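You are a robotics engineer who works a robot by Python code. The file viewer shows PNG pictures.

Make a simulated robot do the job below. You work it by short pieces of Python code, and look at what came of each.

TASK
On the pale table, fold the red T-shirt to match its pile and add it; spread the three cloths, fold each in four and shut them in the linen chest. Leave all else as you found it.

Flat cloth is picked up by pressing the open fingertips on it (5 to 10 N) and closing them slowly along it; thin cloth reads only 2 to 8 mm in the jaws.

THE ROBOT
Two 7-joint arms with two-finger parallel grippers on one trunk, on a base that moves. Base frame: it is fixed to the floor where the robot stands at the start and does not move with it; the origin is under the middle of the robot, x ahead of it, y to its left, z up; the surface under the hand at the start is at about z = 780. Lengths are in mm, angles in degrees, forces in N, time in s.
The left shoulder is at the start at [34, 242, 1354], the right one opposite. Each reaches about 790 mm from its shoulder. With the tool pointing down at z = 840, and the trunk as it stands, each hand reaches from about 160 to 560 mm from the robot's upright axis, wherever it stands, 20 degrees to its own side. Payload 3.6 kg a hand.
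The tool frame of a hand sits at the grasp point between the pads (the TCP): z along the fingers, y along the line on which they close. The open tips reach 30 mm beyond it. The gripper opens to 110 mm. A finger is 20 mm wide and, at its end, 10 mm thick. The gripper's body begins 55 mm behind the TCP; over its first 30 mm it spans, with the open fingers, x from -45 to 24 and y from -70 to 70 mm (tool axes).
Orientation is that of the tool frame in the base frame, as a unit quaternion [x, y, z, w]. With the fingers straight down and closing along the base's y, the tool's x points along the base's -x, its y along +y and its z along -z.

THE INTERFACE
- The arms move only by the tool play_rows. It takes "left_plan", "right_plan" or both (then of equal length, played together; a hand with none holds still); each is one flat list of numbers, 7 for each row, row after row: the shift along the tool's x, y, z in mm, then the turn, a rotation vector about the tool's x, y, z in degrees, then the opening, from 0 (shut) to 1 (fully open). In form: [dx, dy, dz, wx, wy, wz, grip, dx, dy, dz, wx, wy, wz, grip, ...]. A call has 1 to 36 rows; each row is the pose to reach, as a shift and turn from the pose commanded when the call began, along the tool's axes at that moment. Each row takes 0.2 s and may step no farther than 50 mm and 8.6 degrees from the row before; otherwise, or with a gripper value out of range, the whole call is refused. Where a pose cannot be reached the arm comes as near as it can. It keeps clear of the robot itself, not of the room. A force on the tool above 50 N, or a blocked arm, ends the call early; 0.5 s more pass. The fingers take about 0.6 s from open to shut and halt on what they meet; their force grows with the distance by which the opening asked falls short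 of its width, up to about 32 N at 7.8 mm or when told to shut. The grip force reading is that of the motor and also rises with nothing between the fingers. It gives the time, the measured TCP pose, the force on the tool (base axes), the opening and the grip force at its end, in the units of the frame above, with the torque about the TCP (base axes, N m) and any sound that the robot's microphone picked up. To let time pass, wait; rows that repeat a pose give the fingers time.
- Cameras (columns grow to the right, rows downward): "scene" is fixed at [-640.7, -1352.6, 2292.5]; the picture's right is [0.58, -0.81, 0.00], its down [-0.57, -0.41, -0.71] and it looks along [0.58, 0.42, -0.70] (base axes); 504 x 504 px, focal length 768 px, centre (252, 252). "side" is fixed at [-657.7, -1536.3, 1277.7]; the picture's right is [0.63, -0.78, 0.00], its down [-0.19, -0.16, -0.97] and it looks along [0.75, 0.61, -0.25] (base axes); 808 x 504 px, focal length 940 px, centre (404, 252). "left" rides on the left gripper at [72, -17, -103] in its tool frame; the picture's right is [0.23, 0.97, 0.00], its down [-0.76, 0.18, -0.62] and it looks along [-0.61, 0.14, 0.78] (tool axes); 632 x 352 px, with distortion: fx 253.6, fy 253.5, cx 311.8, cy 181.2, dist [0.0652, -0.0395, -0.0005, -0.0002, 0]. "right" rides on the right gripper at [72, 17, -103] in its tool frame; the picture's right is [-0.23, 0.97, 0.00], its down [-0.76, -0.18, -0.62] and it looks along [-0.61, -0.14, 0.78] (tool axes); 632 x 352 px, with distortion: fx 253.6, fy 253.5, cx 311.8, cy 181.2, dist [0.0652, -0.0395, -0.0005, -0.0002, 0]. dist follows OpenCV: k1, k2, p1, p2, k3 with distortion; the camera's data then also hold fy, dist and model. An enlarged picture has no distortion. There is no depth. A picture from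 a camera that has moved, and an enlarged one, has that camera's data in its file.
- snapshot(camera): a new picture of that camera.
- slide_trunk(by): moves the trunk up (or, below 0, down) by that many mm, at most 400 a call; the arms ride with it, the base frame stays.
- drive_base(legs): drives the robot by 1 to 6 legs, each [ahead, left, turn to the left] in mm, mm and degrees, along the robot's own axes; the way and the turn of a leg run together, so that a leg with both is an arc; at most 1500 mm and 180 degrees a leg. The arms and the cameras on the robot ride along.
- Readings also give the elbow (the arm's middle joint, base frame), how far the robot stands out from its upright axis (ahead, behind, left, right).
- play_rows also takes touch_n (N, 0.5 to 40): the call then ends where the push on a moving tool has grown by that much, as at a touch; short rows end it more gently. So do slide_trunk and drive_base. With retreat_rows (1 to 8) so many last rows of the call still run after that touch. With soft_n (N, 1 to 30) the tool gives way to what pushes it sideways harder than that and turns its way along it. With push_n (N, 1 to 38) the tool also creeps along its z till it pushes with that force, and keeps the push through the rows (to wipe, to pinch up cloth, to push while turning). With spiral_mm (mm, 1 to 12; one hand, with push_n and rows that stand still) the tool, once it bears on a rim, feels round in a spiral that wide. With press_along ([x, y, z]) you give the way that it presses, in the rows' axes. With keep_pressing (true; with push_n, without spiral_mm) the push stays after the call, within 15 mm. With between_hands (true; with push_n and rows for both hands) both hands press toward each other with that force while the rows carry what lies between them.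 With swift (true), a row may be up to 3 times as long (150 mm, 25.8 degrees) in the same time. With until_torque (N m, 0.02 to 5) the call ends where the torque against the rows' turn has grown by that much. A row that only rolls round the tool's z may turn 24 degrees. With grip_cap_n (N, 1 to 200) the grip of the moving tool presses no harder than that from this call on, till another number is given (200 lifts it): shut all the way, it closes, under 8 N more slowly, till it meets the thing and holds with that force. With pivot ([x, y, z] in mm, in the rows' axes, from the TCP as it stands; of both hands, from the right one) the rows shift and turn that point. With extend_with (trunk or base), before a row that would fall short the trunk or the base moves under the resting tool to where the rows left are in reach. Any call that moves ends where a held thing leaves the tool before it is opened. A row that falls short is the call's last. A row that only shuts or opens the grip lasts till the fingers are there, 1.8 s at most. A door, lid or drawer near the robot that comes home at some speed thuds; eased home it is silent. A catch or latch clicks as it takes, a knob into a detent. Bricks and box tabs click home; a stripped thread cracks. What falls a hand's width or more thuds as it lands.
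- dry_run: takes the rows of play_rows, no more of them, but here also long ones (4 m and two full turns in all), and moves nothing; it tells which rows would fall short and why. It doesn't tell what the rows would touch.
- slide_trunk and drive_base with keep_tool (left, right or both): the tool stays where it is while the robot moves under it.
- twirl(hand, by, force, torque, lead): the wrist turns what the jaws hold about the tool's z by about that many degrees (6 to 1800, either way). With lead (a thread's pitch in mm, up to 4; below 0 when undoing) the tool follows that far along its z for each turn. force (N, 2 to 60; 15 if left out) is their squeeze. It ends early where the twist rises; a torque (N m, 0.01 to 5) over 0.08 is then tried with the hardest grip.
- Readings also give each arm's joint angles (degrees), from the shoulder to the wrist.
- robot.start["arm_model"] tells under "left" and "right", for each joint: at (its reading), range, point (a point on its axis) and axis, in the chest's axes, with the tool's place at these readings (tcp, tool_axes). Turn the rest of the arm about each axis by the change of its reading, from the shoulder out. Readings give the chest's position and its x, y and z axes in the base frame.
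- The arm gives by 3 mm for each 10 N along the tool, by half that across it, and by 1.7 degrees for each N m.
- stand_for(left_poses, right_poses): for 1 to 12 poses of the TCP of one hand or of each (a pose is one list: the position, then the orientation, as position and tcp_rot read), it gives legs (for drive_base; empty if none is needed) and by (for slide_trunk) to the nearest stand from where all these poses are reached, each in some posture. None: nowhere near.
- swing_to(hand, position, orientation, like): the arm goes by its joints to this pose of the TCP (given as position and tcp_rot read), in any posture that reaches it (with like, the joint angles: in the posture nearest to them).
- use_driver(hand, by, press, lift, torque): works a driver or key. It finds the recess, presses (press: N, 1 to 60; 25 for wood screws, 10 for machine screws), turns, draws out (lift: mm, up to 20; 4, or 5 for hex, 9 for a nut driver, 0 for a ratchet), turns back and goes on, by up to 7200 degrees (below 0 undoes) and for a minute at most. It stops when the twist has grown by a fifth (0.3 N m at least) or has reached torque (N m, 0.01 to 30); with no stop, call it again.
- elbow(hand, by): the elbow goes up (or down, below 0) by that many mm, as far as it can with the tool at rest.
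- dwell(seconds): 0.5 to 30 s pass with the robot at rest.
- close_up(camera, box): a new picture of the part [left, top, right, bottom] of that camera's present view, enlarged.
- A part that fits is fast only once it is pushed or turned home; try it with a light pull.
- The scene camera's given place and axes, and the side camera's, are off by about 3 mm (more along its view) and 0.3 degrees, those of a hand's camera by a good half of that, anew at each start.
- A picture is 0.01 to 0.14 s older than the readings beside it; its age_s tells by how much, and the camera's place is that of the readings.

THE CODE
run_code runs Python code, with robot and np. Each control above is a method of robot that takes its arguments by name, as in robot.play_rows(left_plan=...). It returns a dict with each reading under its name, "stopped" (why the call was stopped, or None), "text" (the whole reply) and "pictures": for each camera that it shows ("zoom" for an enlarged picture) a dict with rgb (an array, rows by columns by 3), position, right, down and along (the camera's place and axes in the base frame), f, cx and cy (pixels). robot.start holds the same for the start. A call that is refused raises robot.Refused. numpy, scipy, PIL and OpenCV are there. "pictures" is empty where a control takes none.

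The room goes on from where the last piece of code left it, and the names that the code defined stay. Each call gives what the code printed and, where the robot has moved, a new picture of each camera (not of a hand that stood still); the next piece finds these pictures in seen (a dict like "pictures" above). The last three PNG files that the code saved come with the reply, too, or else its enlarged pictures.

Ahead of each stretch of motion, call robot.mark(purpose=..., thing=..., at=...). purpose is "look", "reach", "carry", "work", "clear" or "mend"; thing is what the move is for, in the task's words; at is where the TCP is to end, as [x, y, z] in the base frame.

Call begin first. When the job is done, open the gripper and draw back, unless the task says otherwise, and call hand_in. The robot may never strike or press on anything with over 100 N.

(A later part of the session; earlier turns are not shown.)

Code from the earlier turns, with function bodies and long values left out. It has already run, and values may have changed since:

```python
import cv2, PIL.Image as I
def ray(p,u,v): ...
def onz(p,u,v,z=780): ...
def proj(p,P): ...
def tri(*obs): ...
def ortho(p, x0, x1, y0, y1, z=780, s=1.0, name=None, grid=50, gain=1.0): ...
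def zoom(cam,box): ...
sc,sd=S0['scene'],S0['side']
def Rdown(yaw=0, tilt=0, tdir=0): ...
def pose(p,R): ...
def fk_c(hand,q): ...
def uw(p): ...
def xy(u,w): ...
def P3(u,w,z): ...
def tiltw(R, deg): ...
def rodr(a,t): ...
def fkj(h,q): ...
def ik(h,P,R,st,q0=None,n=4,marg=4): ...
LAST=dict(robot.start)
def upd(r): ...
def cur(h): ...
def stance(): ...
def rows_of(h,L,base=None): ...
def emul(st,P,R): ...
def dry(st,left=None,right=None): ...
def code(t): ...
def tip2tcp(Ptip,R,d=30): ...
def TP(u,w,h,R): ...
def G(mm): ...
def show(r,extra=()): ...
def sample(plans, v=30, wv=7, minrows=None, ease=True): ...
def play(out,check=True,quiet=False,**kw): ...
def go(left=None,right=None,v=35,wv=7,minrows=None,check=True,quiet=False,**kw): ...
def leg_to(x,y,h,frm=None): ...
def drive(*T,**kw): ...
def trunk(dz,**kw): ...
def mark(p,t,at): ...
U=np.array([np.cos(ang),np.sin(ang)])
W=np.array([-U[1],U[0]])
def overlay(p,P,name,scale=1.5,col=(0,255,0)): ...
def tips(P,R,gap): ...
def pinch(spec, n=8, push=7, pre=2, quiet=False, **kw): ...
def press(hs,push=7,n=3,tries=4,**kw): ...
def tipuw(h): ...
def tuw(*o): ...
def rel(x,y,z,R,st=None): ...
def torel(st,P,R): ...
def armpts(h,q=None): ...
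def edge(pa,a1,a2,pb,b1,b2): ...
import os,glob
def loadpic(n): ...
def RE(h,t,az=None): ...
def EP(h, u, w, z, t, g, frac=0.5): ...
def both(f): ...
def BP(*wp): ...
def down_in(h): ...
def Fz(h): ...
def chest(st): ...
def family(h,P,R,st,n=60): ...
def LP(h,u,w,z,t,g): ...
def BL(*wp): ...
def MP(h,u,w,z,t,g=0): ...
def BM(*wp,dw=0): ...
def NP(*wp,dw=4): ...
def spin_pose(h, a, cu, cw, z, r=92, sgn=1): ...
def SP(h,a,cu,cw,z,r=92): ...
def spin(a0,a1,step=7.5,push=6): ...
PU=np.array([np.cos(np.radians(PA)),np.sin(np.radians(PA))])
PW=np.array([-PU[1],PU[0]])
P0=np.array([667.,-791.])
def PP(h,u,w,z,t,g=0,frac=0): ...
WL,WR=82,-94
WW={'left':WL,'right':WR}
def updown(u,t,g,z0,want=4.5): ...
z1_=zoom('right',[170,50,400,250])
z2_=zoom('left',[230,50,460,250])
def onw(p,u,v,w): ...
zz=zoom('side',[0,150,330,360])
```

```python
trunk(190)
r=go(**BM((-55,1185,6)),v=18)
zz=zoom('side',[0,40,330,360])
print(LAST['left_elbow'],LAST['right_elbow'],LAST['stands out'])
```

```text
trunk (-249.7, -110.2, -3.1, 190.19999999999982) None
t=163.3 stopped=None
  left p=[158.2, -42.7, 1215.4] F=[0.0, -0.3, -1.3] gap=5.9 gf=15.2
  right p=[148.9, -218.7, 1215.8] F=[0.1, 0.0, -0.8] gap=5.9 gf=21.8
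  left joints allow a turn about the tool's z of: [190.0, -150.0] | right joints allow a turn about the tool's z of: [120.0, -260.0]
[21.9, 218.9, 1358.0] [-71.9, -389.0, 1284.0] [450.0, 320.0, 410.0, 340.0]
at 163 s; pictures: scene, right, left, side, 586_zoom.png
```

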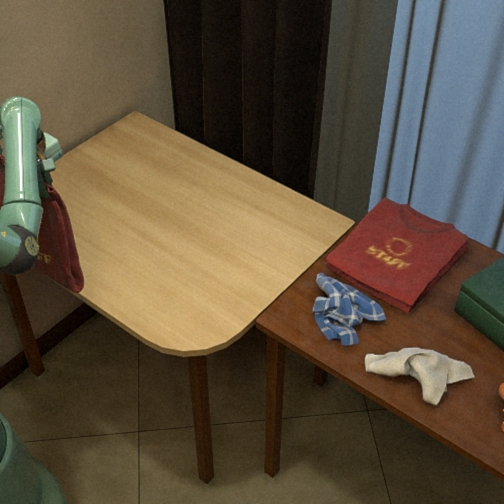

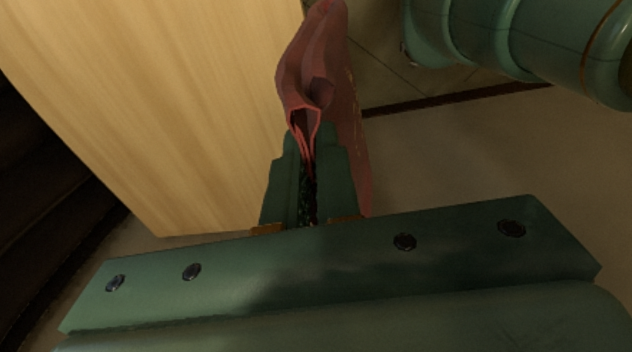

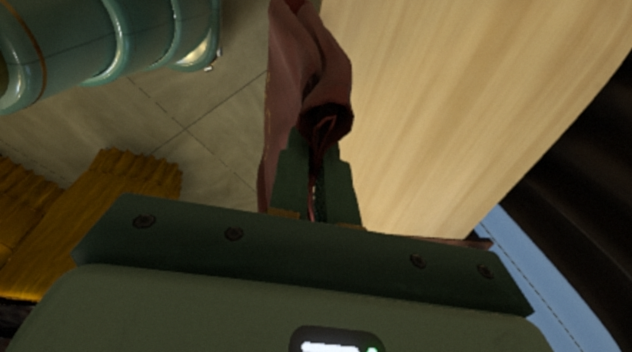

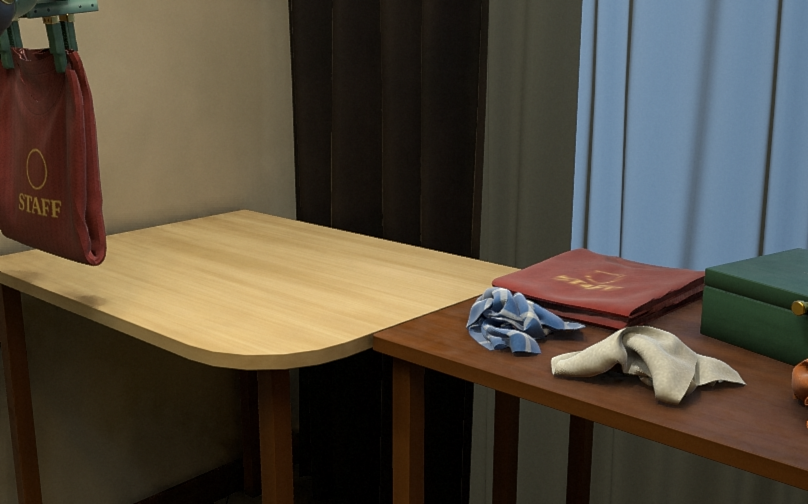

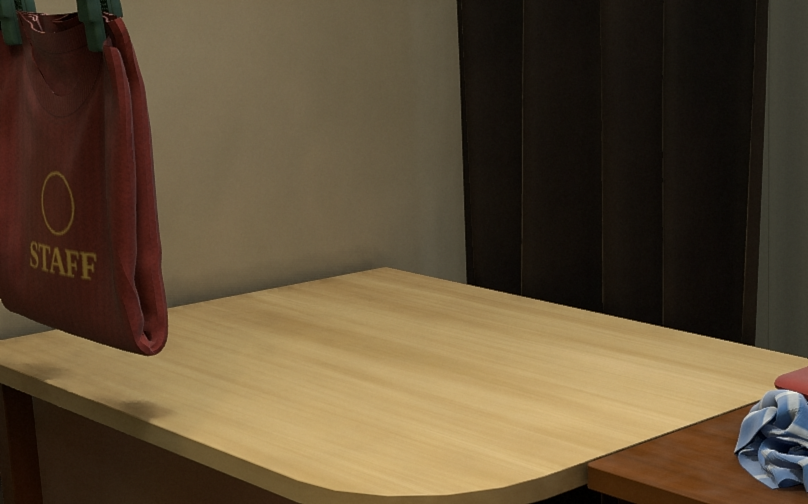

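```python
print('nose',onw(seen['side'],97,265,-135))
def qs(h): return np.array(LAST[h+'_joint angles'])
for st in [(292,-950,10,-115),(292,-965,14,-115),(292,-965,18,-115),(292,-985,18,-115),(292,-945,14,-115)]:
    print(st,'leg dist',np.hypot(st[0]-465,st[1]+670).round(0))
    for t,u in ((25,295),(45,345)):
        o=[ik(h,*PP(h,u,w,833,t)[:2],st,q0=qs(h),n=2) for h,w in(('left',88),('right',-88))]
        print('   ',t,u,[(a[0],a[1][[1,3,6]]) for a in o])
```

```text
nose [ -55.6 -135.   891.8]
(292, -950, 10, -115) leg dist 329.0
    25 295 [(0.5, array([ -5.7,  11.5, -70.3])), (0.3, array([-18.8,  28.6, 105.2]))]
    45 345 [(5.2, array([ -5.1,  11. , -73.6])), (0.4, array([-18.6,  13.5, 135.5]))]
(292, -965, 14, -115) leg dist 342.0
    25 295 [(14.4, array([-12.2,   6. , -79. ])), (0.1, array([-16.1,  37. , 103.6]))]
    45 345 [(20.2, array([ -8.6,   8. , -79. ])), (0.3, array([-14.9,  30. , 127.6]))]
(292, -965, 18, -115) leg dist 342.0
    25 295 [(30.5, array([ -4.7,  26.1, -62.4])), (0.1, array([-12.2,  48.4,  99.8]))]
    45 345 [(36.0, array([-14.8,   6. , -83.4])), (0.0, array([-10.4,  43.2, 121.6]))]
(292, -985, 18, -115) leg dist 359.0
    25 295 [(30.8, array([ -3.2,  26.1, -65. ])), (0.4, array([-14.1,  41.8, 103.6]))]
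    45 345 [(36.6, array([-14.7,   6. , -90.7])), (0.1, array([-12.6,  35.2, 126.9]))]
(292, -945, 14, -115) leg dist 325.0
    25 295 [(14.3, array([ -8.3,  14.7, -67.8])), (0.3, array([-14.1,  44.6,  99.2]))]
    45 345 [(20.6, array([-10.4,   7.7, -74. ])), (0.1, array([-12.6,  39. , 121.5]))]
at 163 s; pictures: none, as the robot has not moved
```

```python
drive((-120,-720,-3),(70,-940,9),(235,-950,9))
print(cur('left')[0],cur('right')[0])
```

```text
base [236.5, -946.3, 9.0] stopped None [450.0, 300.0, 410.0, 330.0]
[ 618.6 -798.9 1215.1] [ 645.8 -972.1 1214.9]
at 173 s; pictures: scene, right, left, side
```

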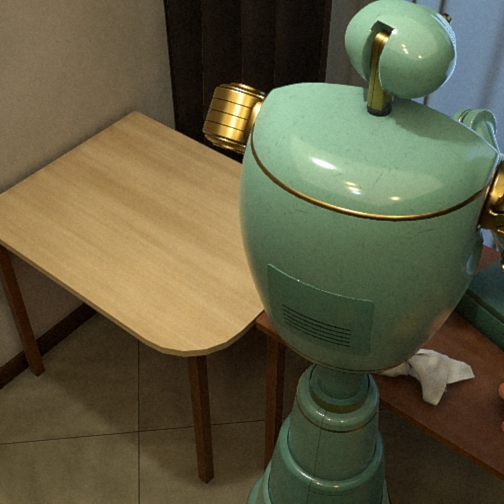

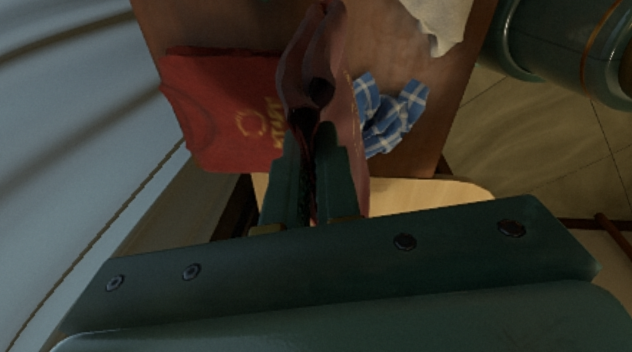

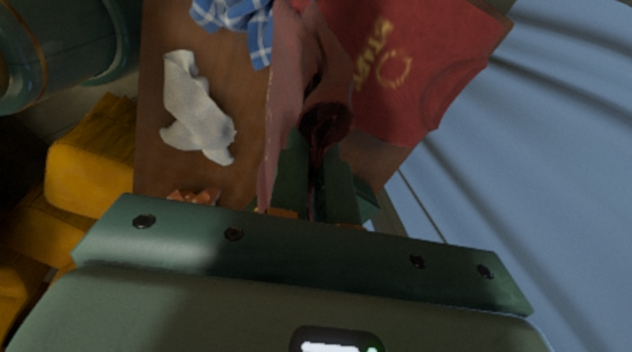

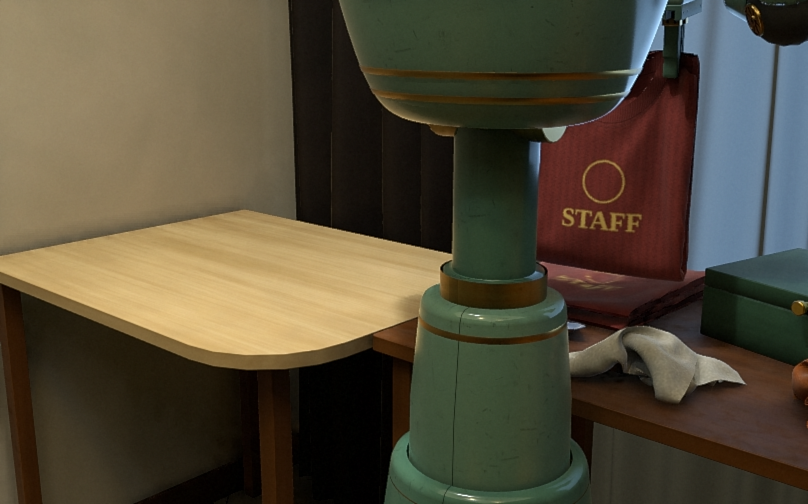

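```python
Rr,Ll=seen['right'],seen['left']
def puw(X): d=np.array(X[:2])-P0; return np.r_[d@PU,d@PW,X[2]].round(1)
for n,a,b in (('farR',(160,58),(415,148)),('neckR',(160,85),(438,128)),('neckL',(191,157),(489,62)),('farL',(203,172),(513,24))):
    X,e=tri((Rr,*a),(Ll,*b)); print(n,puw(X),e,puw(onz(Rr,*a,812)),puw(onz(Ll,*b,812)))
print('scene-based',[puw(np.array(a)) for a in ([669.5,-919.9,810.8],[674.4,-655.4,815.8],[995.2,-659.7,817],[1025.3,-721.7,804])])
print(puw(onz(Rr,278,57,812)),puw(onz(Rr,268,173,812)))
def BPP(*wp,frac=0,dw=0): return dict(left=[PP('left',a[0],WC+88+dw,*a[1:],frac=frac) for a in wp],right=[PP('right',a[0],WC-88-dw,*a[1:],frac=frac) for a in wp])
WC=0
go(**BPP((-5,1165,6)),v=20)
print(puw(cur('left')[0]),puw(cur('right')[0]))
```

```text
farR [ 329.3 -129.2  807.2] [3.6 3.6] [ 321.7 -131.6  812. ] [ 330.  -127.6  812. ]
neckR [366.3 -70.4 786. ] [1.7 1.7] [345.  -80.3 812. ] [346.  -64.2 812. ]
neckL [329.2  85.9 828.5] [2.1 2.1] [344.   98.8 812. ] [340.5  86.5 812. ]
farL [335.  153.4 803.7] [0.8 0.8] [328.1 146.2 812. ] [329.2 152.  812. ]
scene-based [array([   7. , -128.7,  810.8]), array([  2.7, 135.8, 815.8]), array([323.4, 142.7, 817. ]), array([355.7,  81.8, 804. ])]
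[  90.5 -132.8  812. ] [152.3 142.1 812. ]
t=175.1 stopped=None
  left p=[661.9, -703.1, 1194.9] F=[-0.2, -0.3, -0.5] gap=5.9 gf=14.5
  right p=[655.2, -878.7, 1195.3] F=[0.0, -0.4, -0.7] gap=5.9 gf=21.2
  left joints allow a turn about the tool's z of: [150.0, -210.0] | right joints allow a turn about the tool's z of: [0.0, -280.0]
[  -8.2   87.7 1194.9] [  -8.7  -88.1 1195.3]
at 175 s; pictures: scene, right, left, side
```

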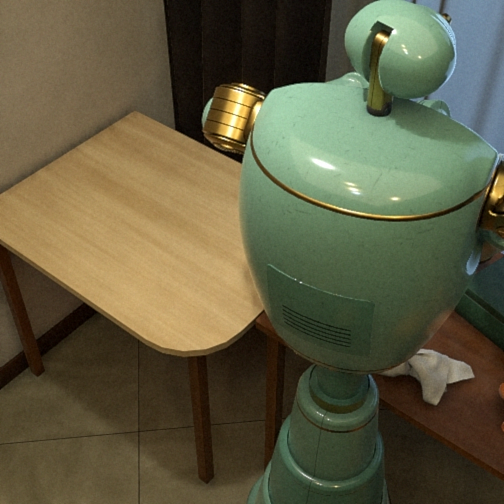

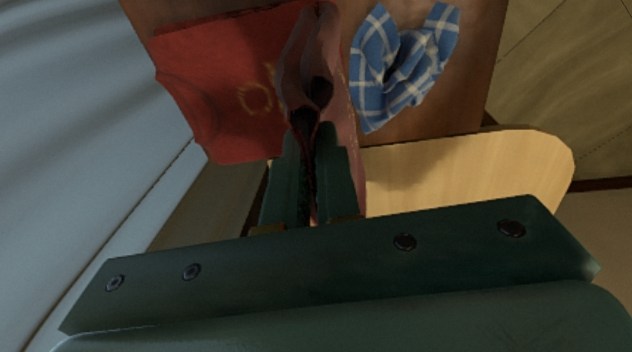

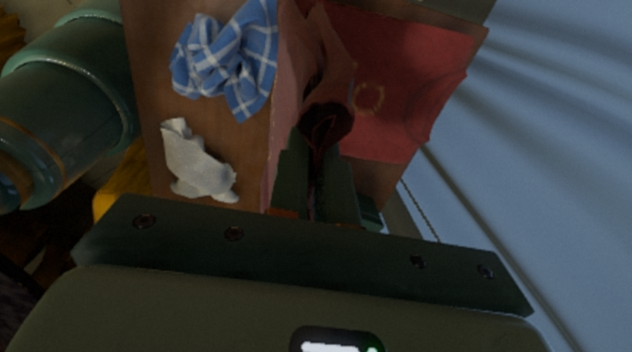

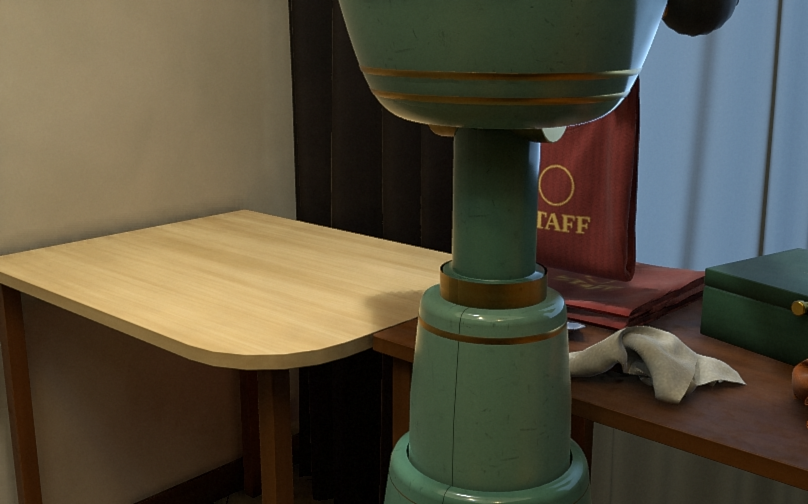

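```python
WC=6
def chk(st,*wp):
    pl=BPP(*wp); q={h:qs(h) for h in WW}
    for k in range(len(wp)):
        s=''
        for h in WW:
            e,q[h],el=ik(h,*pl[h][k][:2],st,q0=q[h],n=1); s+=' %s e=%s q=%s'%(h[0],e,q[h].round(0))
        print(wp[k],s)
chk((236.5,-946,9,190),(16,1104,10),(75,1045,22))
chk((280,-941,9,-20),(75,1045,22),(200,922,32))
chk((280,-941,9,-135),(200,922,32),(293,832,36),(345,830,52))
print('table edge',onz(seen['right'],505,0,781),onz(seen['right'],481,130,781),onz(seen['left'],120,0,781),onz(seen['left'],153,193,781))
```

```text
(16, 1104, 10)  l e=0.1 q=[  40.   28.  -55.   86.   72. -100.  -27.] r e=0.0 q=[ 24. -16. -28.  75. 131. 117.  92.]
(75, 1045, 22)  l e=0.0 q=[ 38.  21. -55.  68.  51. -72. -41.] r e=0.2 q=[ 26. -19. -22.  56. 135.  83. 108.]
(75, 1045, 22)  l e=0.3 q=[  51.   36.  -53.  110.   83. -114.   -8.] r e=0.0 q=[ 40.  -4. -46.  99. 118. 157.  80.]
(200, 922, 32)  l e=0.0 q=[ 48.  19. -54.  70.  49. -72. -40.] r e=0.0 q=[ 35. -15. -25.  64. 135.  88. 106.]
(200, 922, 32)  l e=0.0 q=[ 56.  24. -49.  90.  63. -96. -27.] r e=0.1 q=[ 43. -12. -31.  84. 127. 119.  90.]
(293, 832, 36)  l e=0.0 q=[ 61.   9. -53.  48.  48. -61. -51.] r e=0.1 q=[ 52. -16. -20.  45. 139.  75. 110.]
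(345, 830, 52)  l e=0.1 q=[ 64.   1. -56.  26.  34. -27. -58.] r e=0.2 q=[ 59. -18. -21.  23. 129.  47. 140.]
table edge [ 399.4 -844.1  781. ] [ 403.7 -616.5  781. ] [ 403.7 -720.4  781. ] [  382.2 -1127.6   781. ]
at 175 s; pictures: none, as the robot has not moved
```

```python
WC=5
go(**BPP((4,1128,8),(18,1102,11),(75,1045,22)),v=18)
trunk(-20,keep_tool='both')
zz=zoom('side',[520,150,760,360])
```

```text
t=178.2 stopped=None
  left p=[734.0, -699.9, 1072.9] F=[0.2, -0.5, 0.4] gap=5.9 gf=14.7
  right p=[726.7, -876.4, 1072.2] F=[0.0, -0.3, -0.7] gap=5.9 gf=21.6
  left joints allow a turn about the tool's z of: [140.0, -220.0] | right joints allow a turn about the tool's z of: [0.0, -300.0]
trunk (236.4, -946.3, 9.0, -20.100000000000136) None
at 182 s; pictures: scene, right, left, side, 596_zoom.png
```

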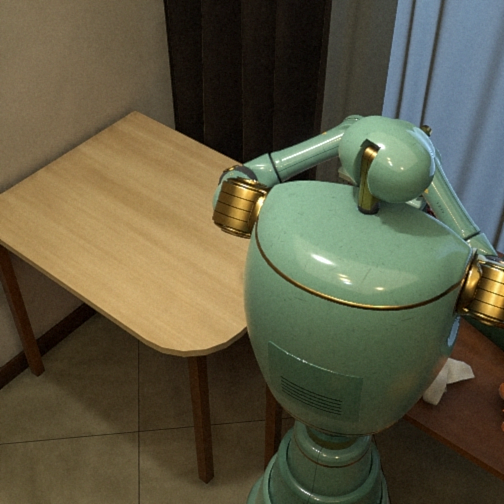

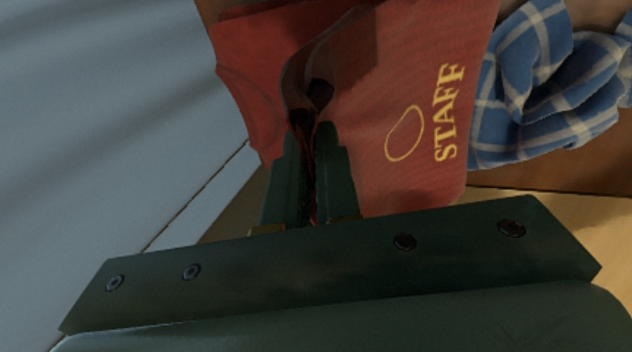

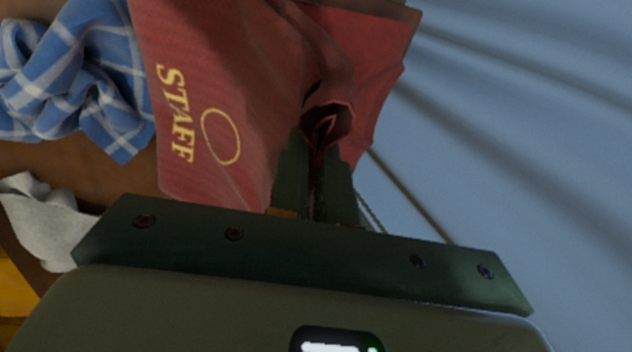

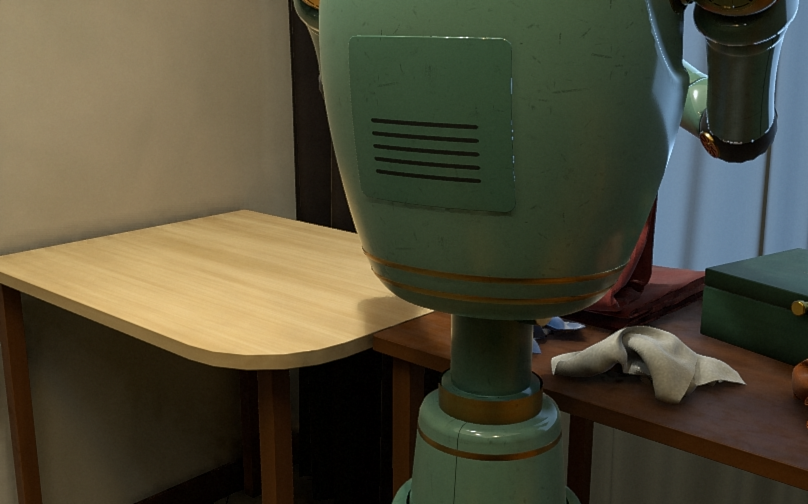

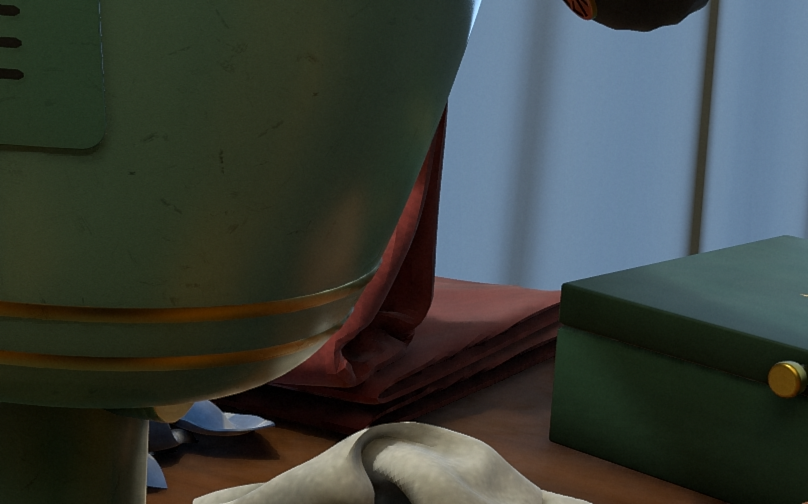

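```python
print('nose',edge(seen['right'],(499,5),(464,190),seen['left'],(128,5),(159,185)))
for z in (825,835): print([puw(onz(seen['right'],*a,z)) for a in((499,5),(464,190))],[puw(onz(seen['left'],*a,z)) for a in((128,5),(159,185))])
drive((277,-940,9),keep_tool='both')
WC=6
go(**BPP((140,985,28),(200,925,32)),v=20)
trunk(-132,keep_tool='both')
```

```text
nose [array([ 475.6, -761.2,  976.1]), array([ 478.9, -660.5, 1009.8])]
[array([-36.4, -95.2, 825. ]), array([-35.4, 140.1, 825. ])] [array([-32.2, 102.8, 825. ]), array([ -34.3, -125.3,  825. ])]
[array([-35., -97., 835.]), array([-34. , 131.4, 835. ])] [array([-30.9, 104.7, 835. ]), array([ -32.9, -116.7,  835. ])]
base [276.3, -939.7, 9.1] stopped None [520.0, 320.0, 470.0, 310.0]
t=186.7 stopped=None
  left p=[854.4, -703.4, 949.6] F=[0.4, -0.7, 0.7] gap=5.9 gf=14.3
  right p=[849.1, -880.1, 949.9] F=[-0.5, -0.9, -0.7] gap=5.9 gf=21.6
  left joints allow a turn about the tool's z of: [150.0, -210.0] | right joints allow a turn about the tool's z of: [40.0, -300.0]
trunk (276.2, -939.7, 9.1, -132.0) None
at 189 s; pictures: scene, right, left, side
```

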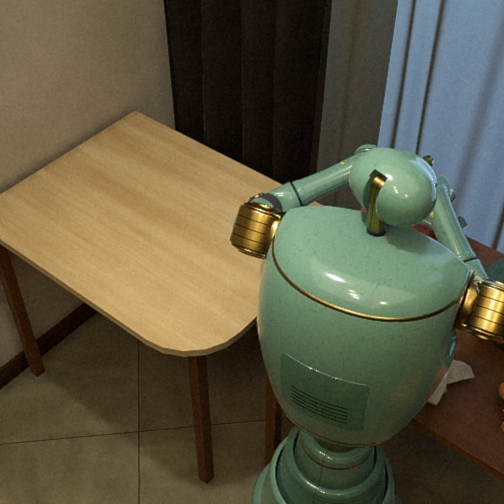

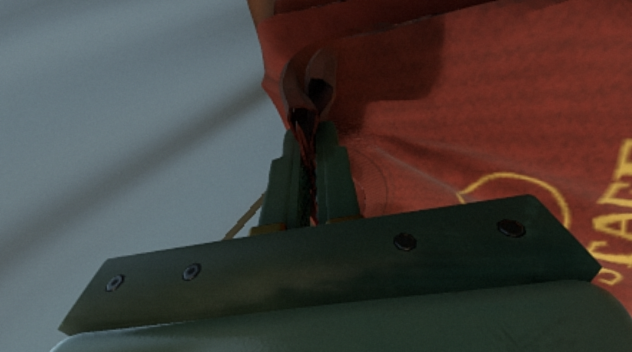

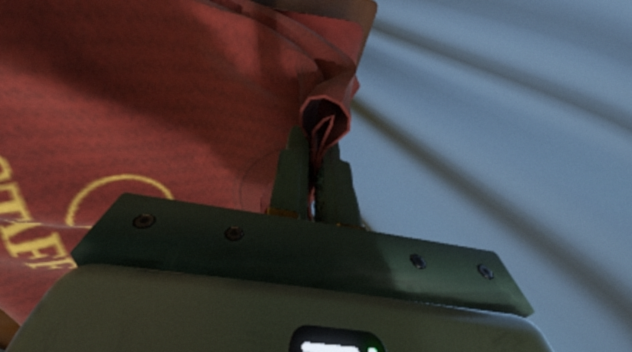

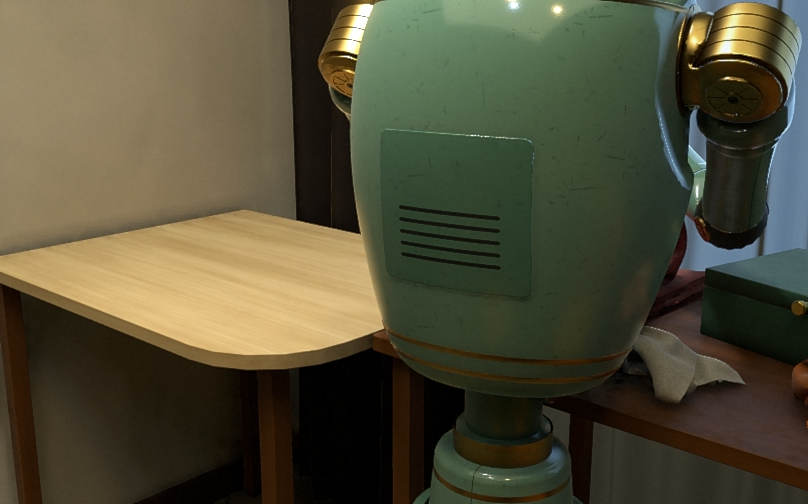

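```python
WC=8
go(**BPP((255,872,35),(300,840,38)),v=16)
z1_=zoom('right',[150,0,450,240]); z2_=zoom('left',[190,0,490,240])
I.fromarray(np.hstack([z1_['rgb'],z2_['rgb']])).save('a.png')
```

```text
t=191.8 stopped=None
  left p=[950.7, -705.3, 864.8] F=[-1.1, -0.5, 3.0] gap=6.3 gf=15.3
  right p=[944.7, -881.2, 865.1] F=[-2.6, -2.2, 4.1] gap=5.9 gf=22.0
  left joints allow a turn about the tool's z of: [130.0, -270.0] | right joints allow a turn about the tool's z of: [60.0, -300.0]
at 192 s; pictures: scene, right, left, side, a.png
```

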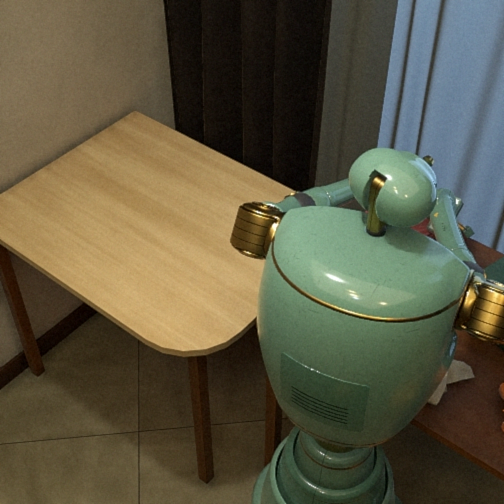

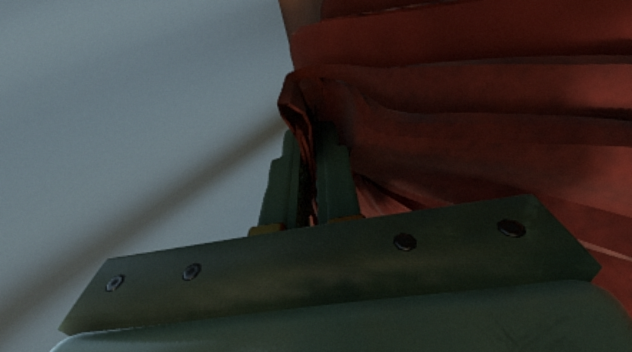

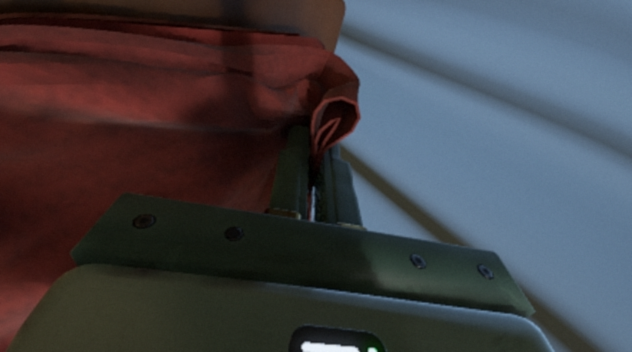

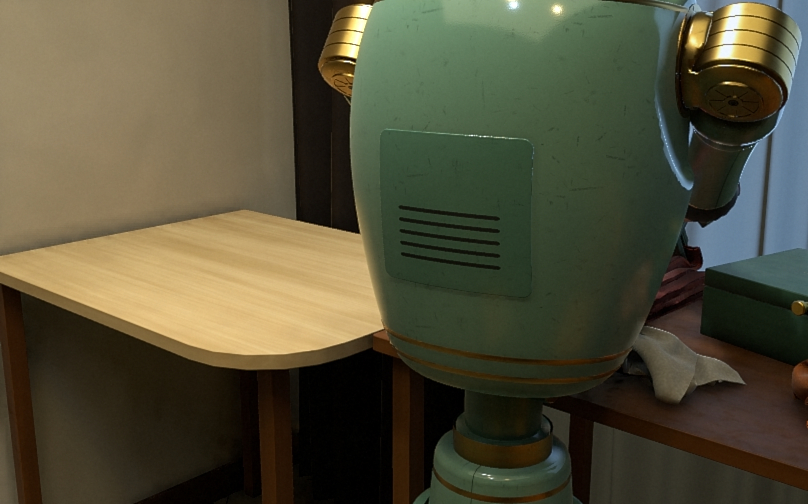

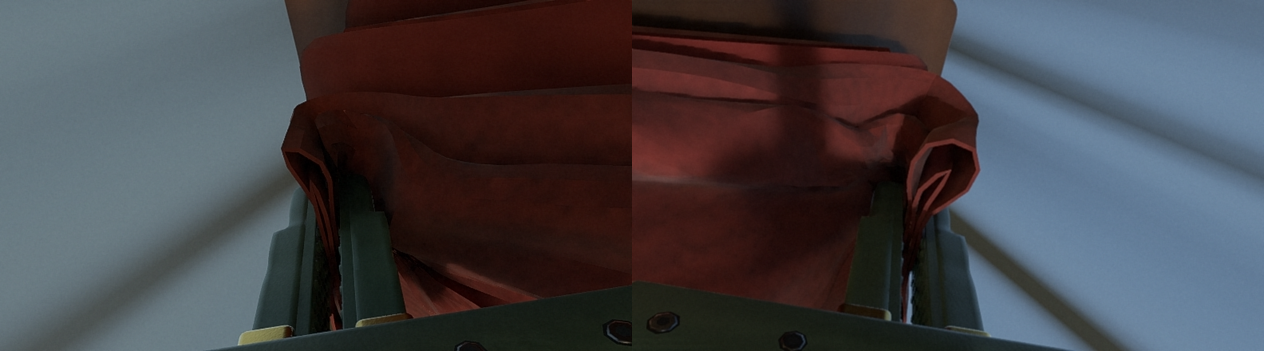

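```python
def bearing(p,u,v):
    d=ray(p,u,v); return p['position'][:2],d[:2]/np.linalg.norm(d[:2])
def inter(a,b):
    t=np.linalg.solve(np.c_[a[1],-b[1]],b[0]-a[0]); return a[0]+t[0]*a[1]
for u in (585,628,700,772):
    b=bearing(sd,u,150)
    print(u,'scene',[inter(b,bearing(sc,*a)).round(0) for a in((383,120),(402,120),(443,120),(478,120))])
print('R',[inter(bearing(sd,u,150),bearing(seen['right'],150,228)).round(0) for u in (628,700,772)])
print('L',[inter(bearing(sd,u,150),bearing(seen['left'],500,205)).round(0) for u in (628,700,772)],[inter(bearing(sd,u,150),bearing(seen['left'],500,108)).round(0) for u in (628,700,772)])
print('table far edge',onz(seen['left'],345,8,781),onz(seen['left'],334,55,781),onz(seen['right'],279,0,781))
```

```text
585 scene [array([1408., -434.]), array([ 829., -743.]), array([  292., -1029.]), array([   82., -1141.])]
628 scene [array([5179., 1256.]), array([2115., -210.]), array([ 689., -892.]), array([  301., -1078.])]
700 scene [array([-3873., -2802.]), array([-8979., -4811.]), array([3114.,  -52.]), array([1103., -843.])]
772 scene [array([-1995., -1960.]), array([-2458., -2106.]), array([-6630., -3428.]), array([6600.,  762.])]
R [array([3152.,  287.]), array([ 962., -899.]), array([  407., -1199.])]
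L [array([1053., -718.]), array([1215., -799.]), array([1392., -887.])] [array([1121., -685.]), array([1366., -740.]), array([1653., -805.])]
table far edge [1032.5 -648.3  781. ] [1032.7 -678.8  781. ] [1018.2 -947.9  781. ]
at 192 s; pictures: none, as the robot has not moved
```

```python
mark('clear','red T-shirt',PP('left',330,96,900,50)[0])
go(**BPP((298,842,38,6),(298,843,40,24),(322,842,46,24),(346,841,52,24),(338,880,50,24),(290,930,40,24),frac=-0.5),v=[14,14,12,12,18,30],minrows=[0.6,2,1,1,1,1])
z1_=zoom('right',[150,0,550,240]); z2_=zoom('left',[90,0,490,240])
I.fromarray(np.clip(np.hstack([z1_['rgb'],z2_['rgb']])*1.8,0,255).astype(np.uint8)).save('a.png')
```

```text
t=194.9 stopped=None
  left p=[951.6, -703.7, 959.9] F=[0.8, -0.8, 1.3] gap=25.2 gf=0.1
  right p=[944.4, -880.2, 958.6] F=[-0.1, -1.4, -0.7] gap=25.2 gf=0.0
  left joints allow a turn about the tool's z of: [140.0, -260.0] | right joints allow a turn about the tool's z of: [70.0, -290.0]
at 195 s; pictures: scene, right, left, side, a.png
```

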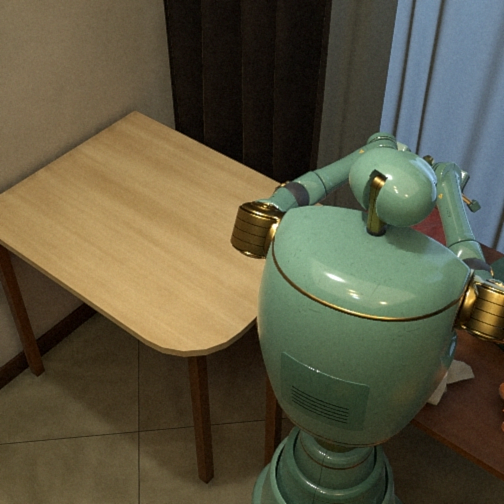

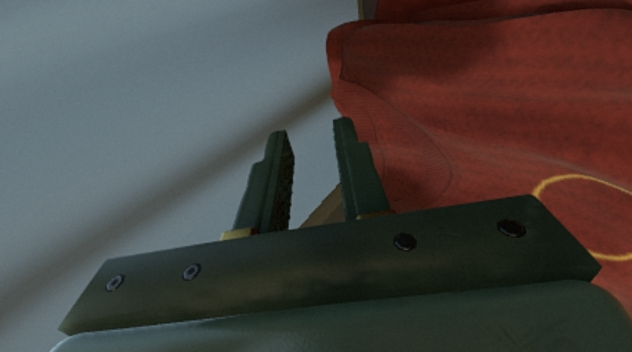

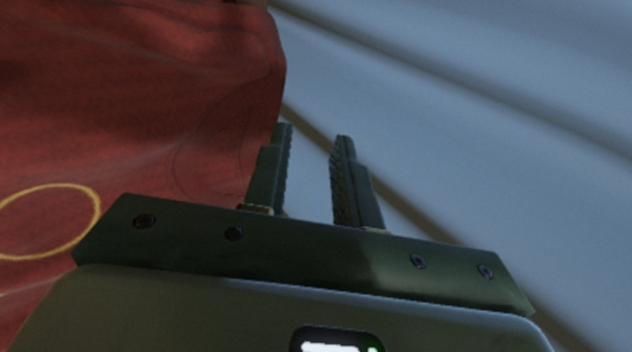

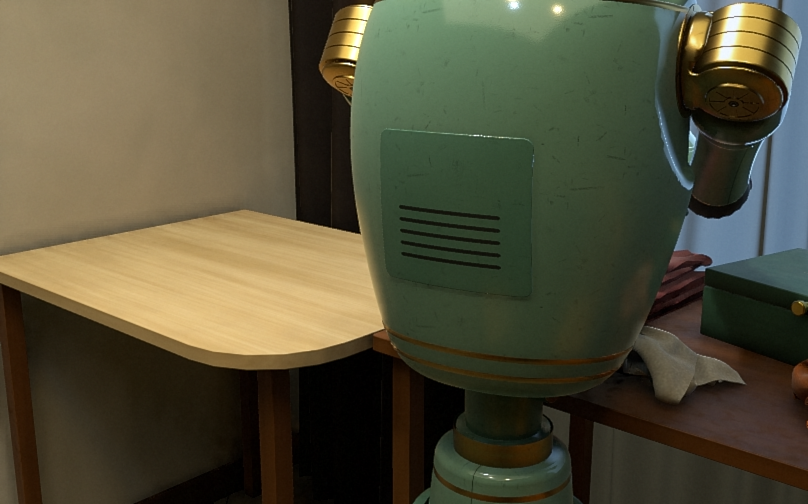

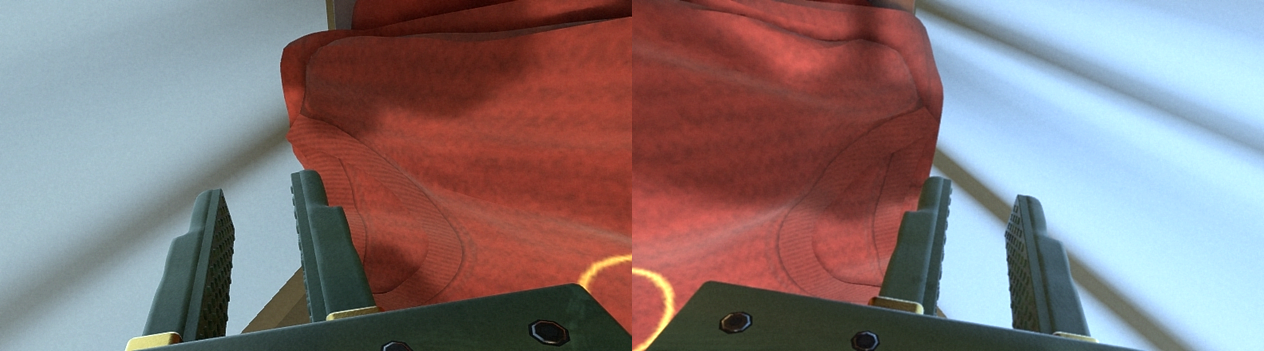

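```python
mark('clear','red T-shirt',[620,-800,1120])
trunk(-20)
Rl=Rdown(-55,10,-55); 
go(left=[(np.array([640,-780,1100.]),Rl,G(40))],v=40)
print(LAST['right_joint angles'],LAST['left_joint angles'])
Rr_=Rdown(-25,10,-25); Pr=np.array([600,-1130,1090.])
print(family('right',Pr,Rr_,stance())[::4].round(0))
```

```text
trunk (276.2, -939.7, 9.1, -19.90000000000009) None
t=200.0 stopped=None
  left p=[639.9, -779.6, 1101.6] F=[-0.3, 0.2, 0.2] gap=39.2 gf=0.0
  right p=[944.2, -880.1, 1070.0] F=[0.0, -1.4, -0.5] gap=25.2 gf=0.0
  left joints allow a turn about the tool's z of: [240.0, -120.0]
[54.2, -23.4, -3.6, 48.7, 125.4, 79.9, 98.0] [53.3, 28.9, -53.2, 119.3, 115.3, -138.0, 60.4]
[]
at 200 s; pictures: scene, right, left, side
```

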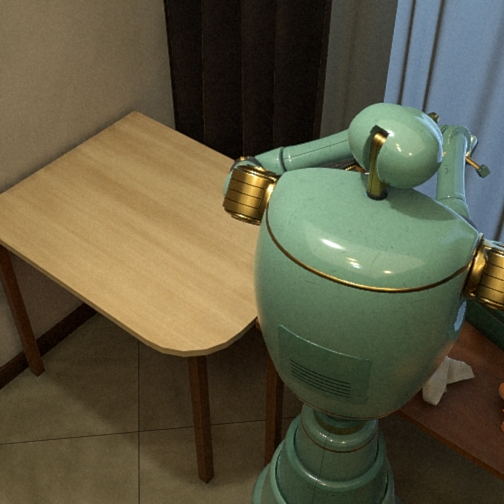

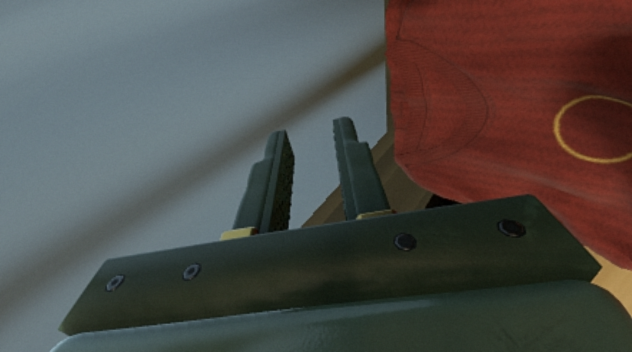

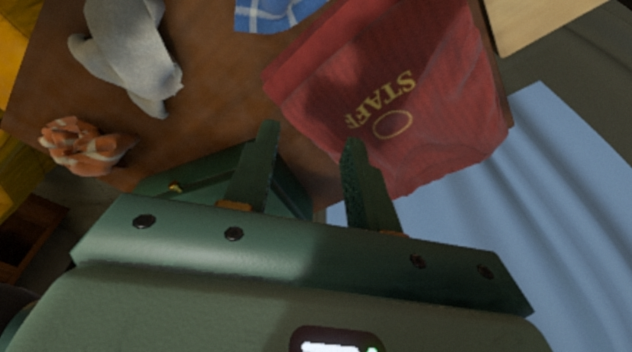

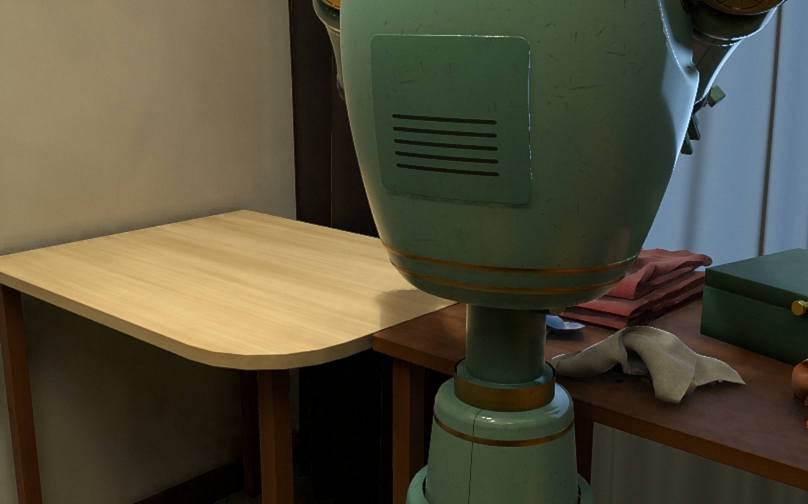

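```python
zl=zoom('left',[240,0,530,210]); zz=zoom('side',[560,225,730,335])
ortho(seen['left'],600,1100,-1000,-580,z=830,s=1.6,name='a.png',gain=1.5)
I.fromarray(np.clip(zl['rgb']*1.4,0,255).astype(np.uint8)).save('b.png'); I.fromarray(np.clip(zz['rgb']*1.6,0,255).astype(np.uint8)).save('c.png')
```

```text
at 200 s; pictures: a.png, b.png, c.png
```

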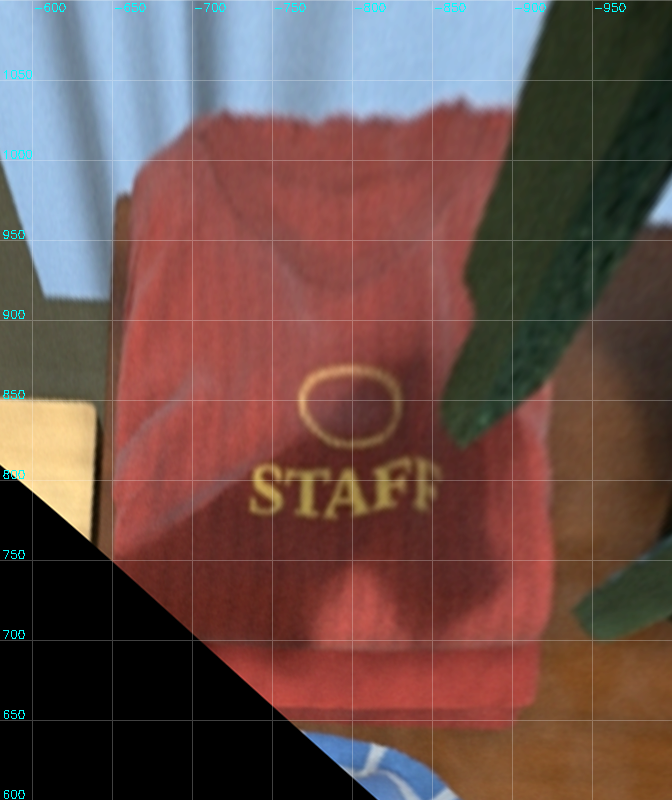

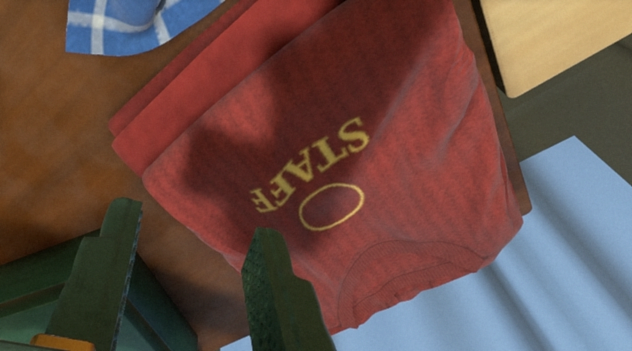

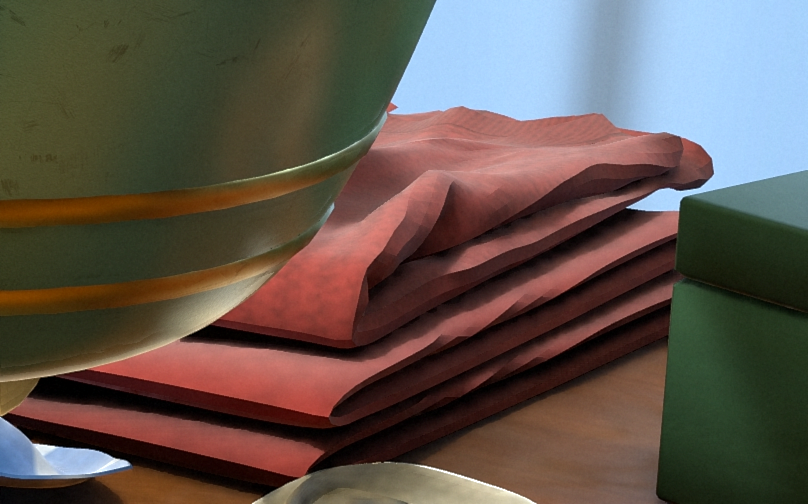

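```python
Rr_=Rdown(0,22,0); Pr=np.array([735,-1060,1060.])
F=family('right',Pr,Rr_,stance()); print(F[::4].round(0))
```

```text
[[   72.    47.   -86.   121.    83.  -103.   117.   603. -1343.  1255.]
 [   52.    42.   -61.   121.    84.  -121.   115.   576. -1331.  1182.]
 [   24.    15.   -23.   121.    79.  -156.   105.   498. -1221.  1061.]
 [   17.   -15.    -3.   121.    42.  -150.    63.   442. -1076.  1050.]
 [   17.   -19.    -0.   121.    34.  -146.    55.   437. -1056.  1056.]
 [   17.   -19.    -0.   121.    34.  -146.    55.   437. -1056.  1056.]
 [   17.   -19.    -0.   121.    34.  -146.    55.   437. -1056.  1056.]
 [   17.   -19.    -0.   121.    34.  -146.    55.   437. -1056.  1056.]
 [   75.    47.   -89.   121.  -160.   101.  -125.   606. -1342.  1264.]
 [   18.    -6.    -8.   121.   101.   157.   123.   456. -1118.  1044.]
 [   17.   -19.    -0.   121.    98.   146.   118.   437. -1056.  1056.]]
at 200 s; pictures: none, as the robot has not moved
```

```python
Pr=np.array([745,-1060,1040.])
e,q,el=ik('right',Pr,Rr_,stance(),q0=[35,30,-42,118,80,-135,105],n=1); print(e,q,el)
r=upd(robot.swing_to(hand='right',position=[float(a) for a in Pr],orientation=[float(a) for a in Rr_.as_quat()],like=[float(a) for a in q])); show(r); print(r['right_joint angles'])
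```

```text
0.0 [  33.6   31.1  -40.3  117.9   76.2 -132.1  104.8] [  534.7 -1289.8  1108.3]
t=205.3 stopped=None
  left p=[639.9, -780.2, 1101.4] F=[-0.4, -0.1, 0.4] gap=39.2 gf=0.0
  right p=[745.4, -1059.7, 1039.8] F=[0.1, -0.7, 0.0] gap=25.2 gf=0.0
[34.1, 30.5, -40.3, 116.9, 76.1, -132.0, 104.1]
at 205 s; pictures: scene, right, side
```

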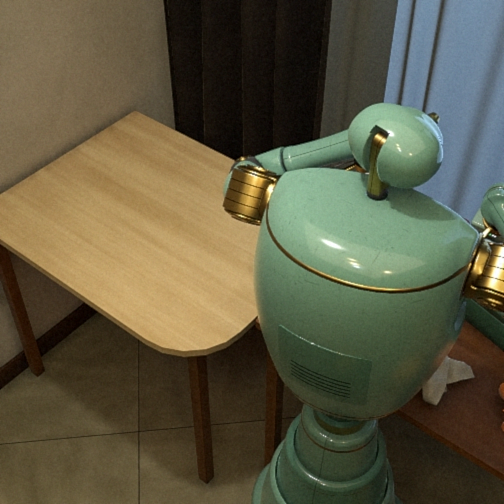

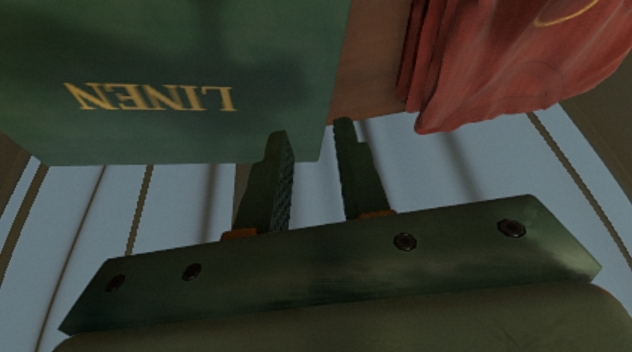

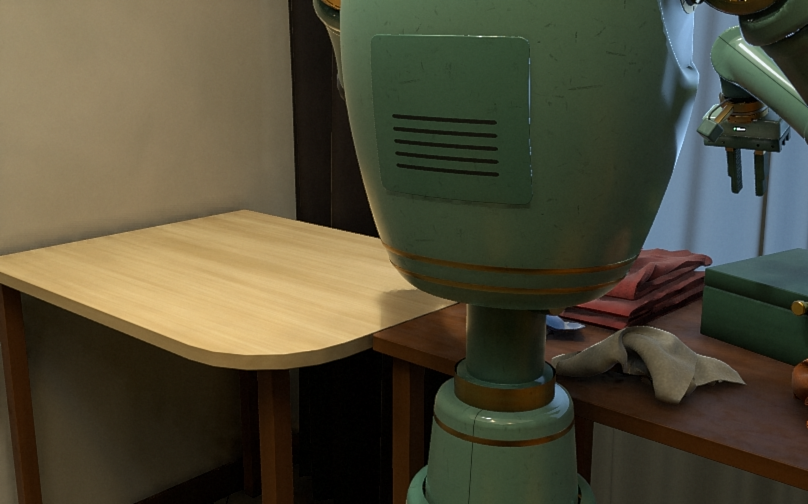

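```python
Rc=seen['right']; Lc=loadpic(sorted(f for f in os.listdir('pics') if f.endswith('left.png'))[-1][:-4])
print('top near-left',tri((sc,461,287),(sd,705,268)),'bottom',tri((sc,456,311),(sd,700,333)))
print('far-left',tri((Rc,318,161),(sd,799,249)))
zt=870
print('lid far corners',onz(Rc,318,161,zt),onz(Rc,48,165,zt),'left edge',onz(Rc,352,0,zt),'right edge',onz(Rc,0,131,zt))
print('knob',tri((sd,800,308),(Lc,175,189)))
print('shirt far right',tri((Rc,416,130),(zz,712,178)), 'hump', tri((zz,437,172),(zl,232,243)))
ortho(Rc,700,1100,-1450,-600,z=zt,s=1.0,name='a.png',gain=1.8)
zr=zoom('right',[390,0,632,150]); I.fromarray(np.clip(zr['rgb']*1.6,0,255).astype(np.uint8)).save('b.png')
zk=zoom('side',[690,235,808,375]); I.fromarray(np.clip(zk['rgb']*1.8,0,255).astype(np.uint8)).save('c.png')
```

```text
top near-left (array([  718.7, -1015.8,   896.1]), array([1.2, 1.2])) bottom (array([  739.4, -1011.7,   784.2]), array([1.9, 1.9]))
far-left (array([  959.8, -1083.5,   889.2]), array([1.2, 1.2]))
lid far corners [  986.2 -1086.    870. ] [  869.1 -1460.6   870. ] left edge [  761.5 -1013.5   870. ] right edge [  796.7 -1443.3   870. ]
knob (array([  671.2, -1176.2,   877.5]), array([2.4, 2.4]))
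shirt far right (array([1019.1, -914.5,  823.1]), array([2., 2.])) hump (array([ 802.5, -889.5,  863. ]), array([5.3, 5.3]))
at 205 s; pictures: a.png, b.png, c.png
```

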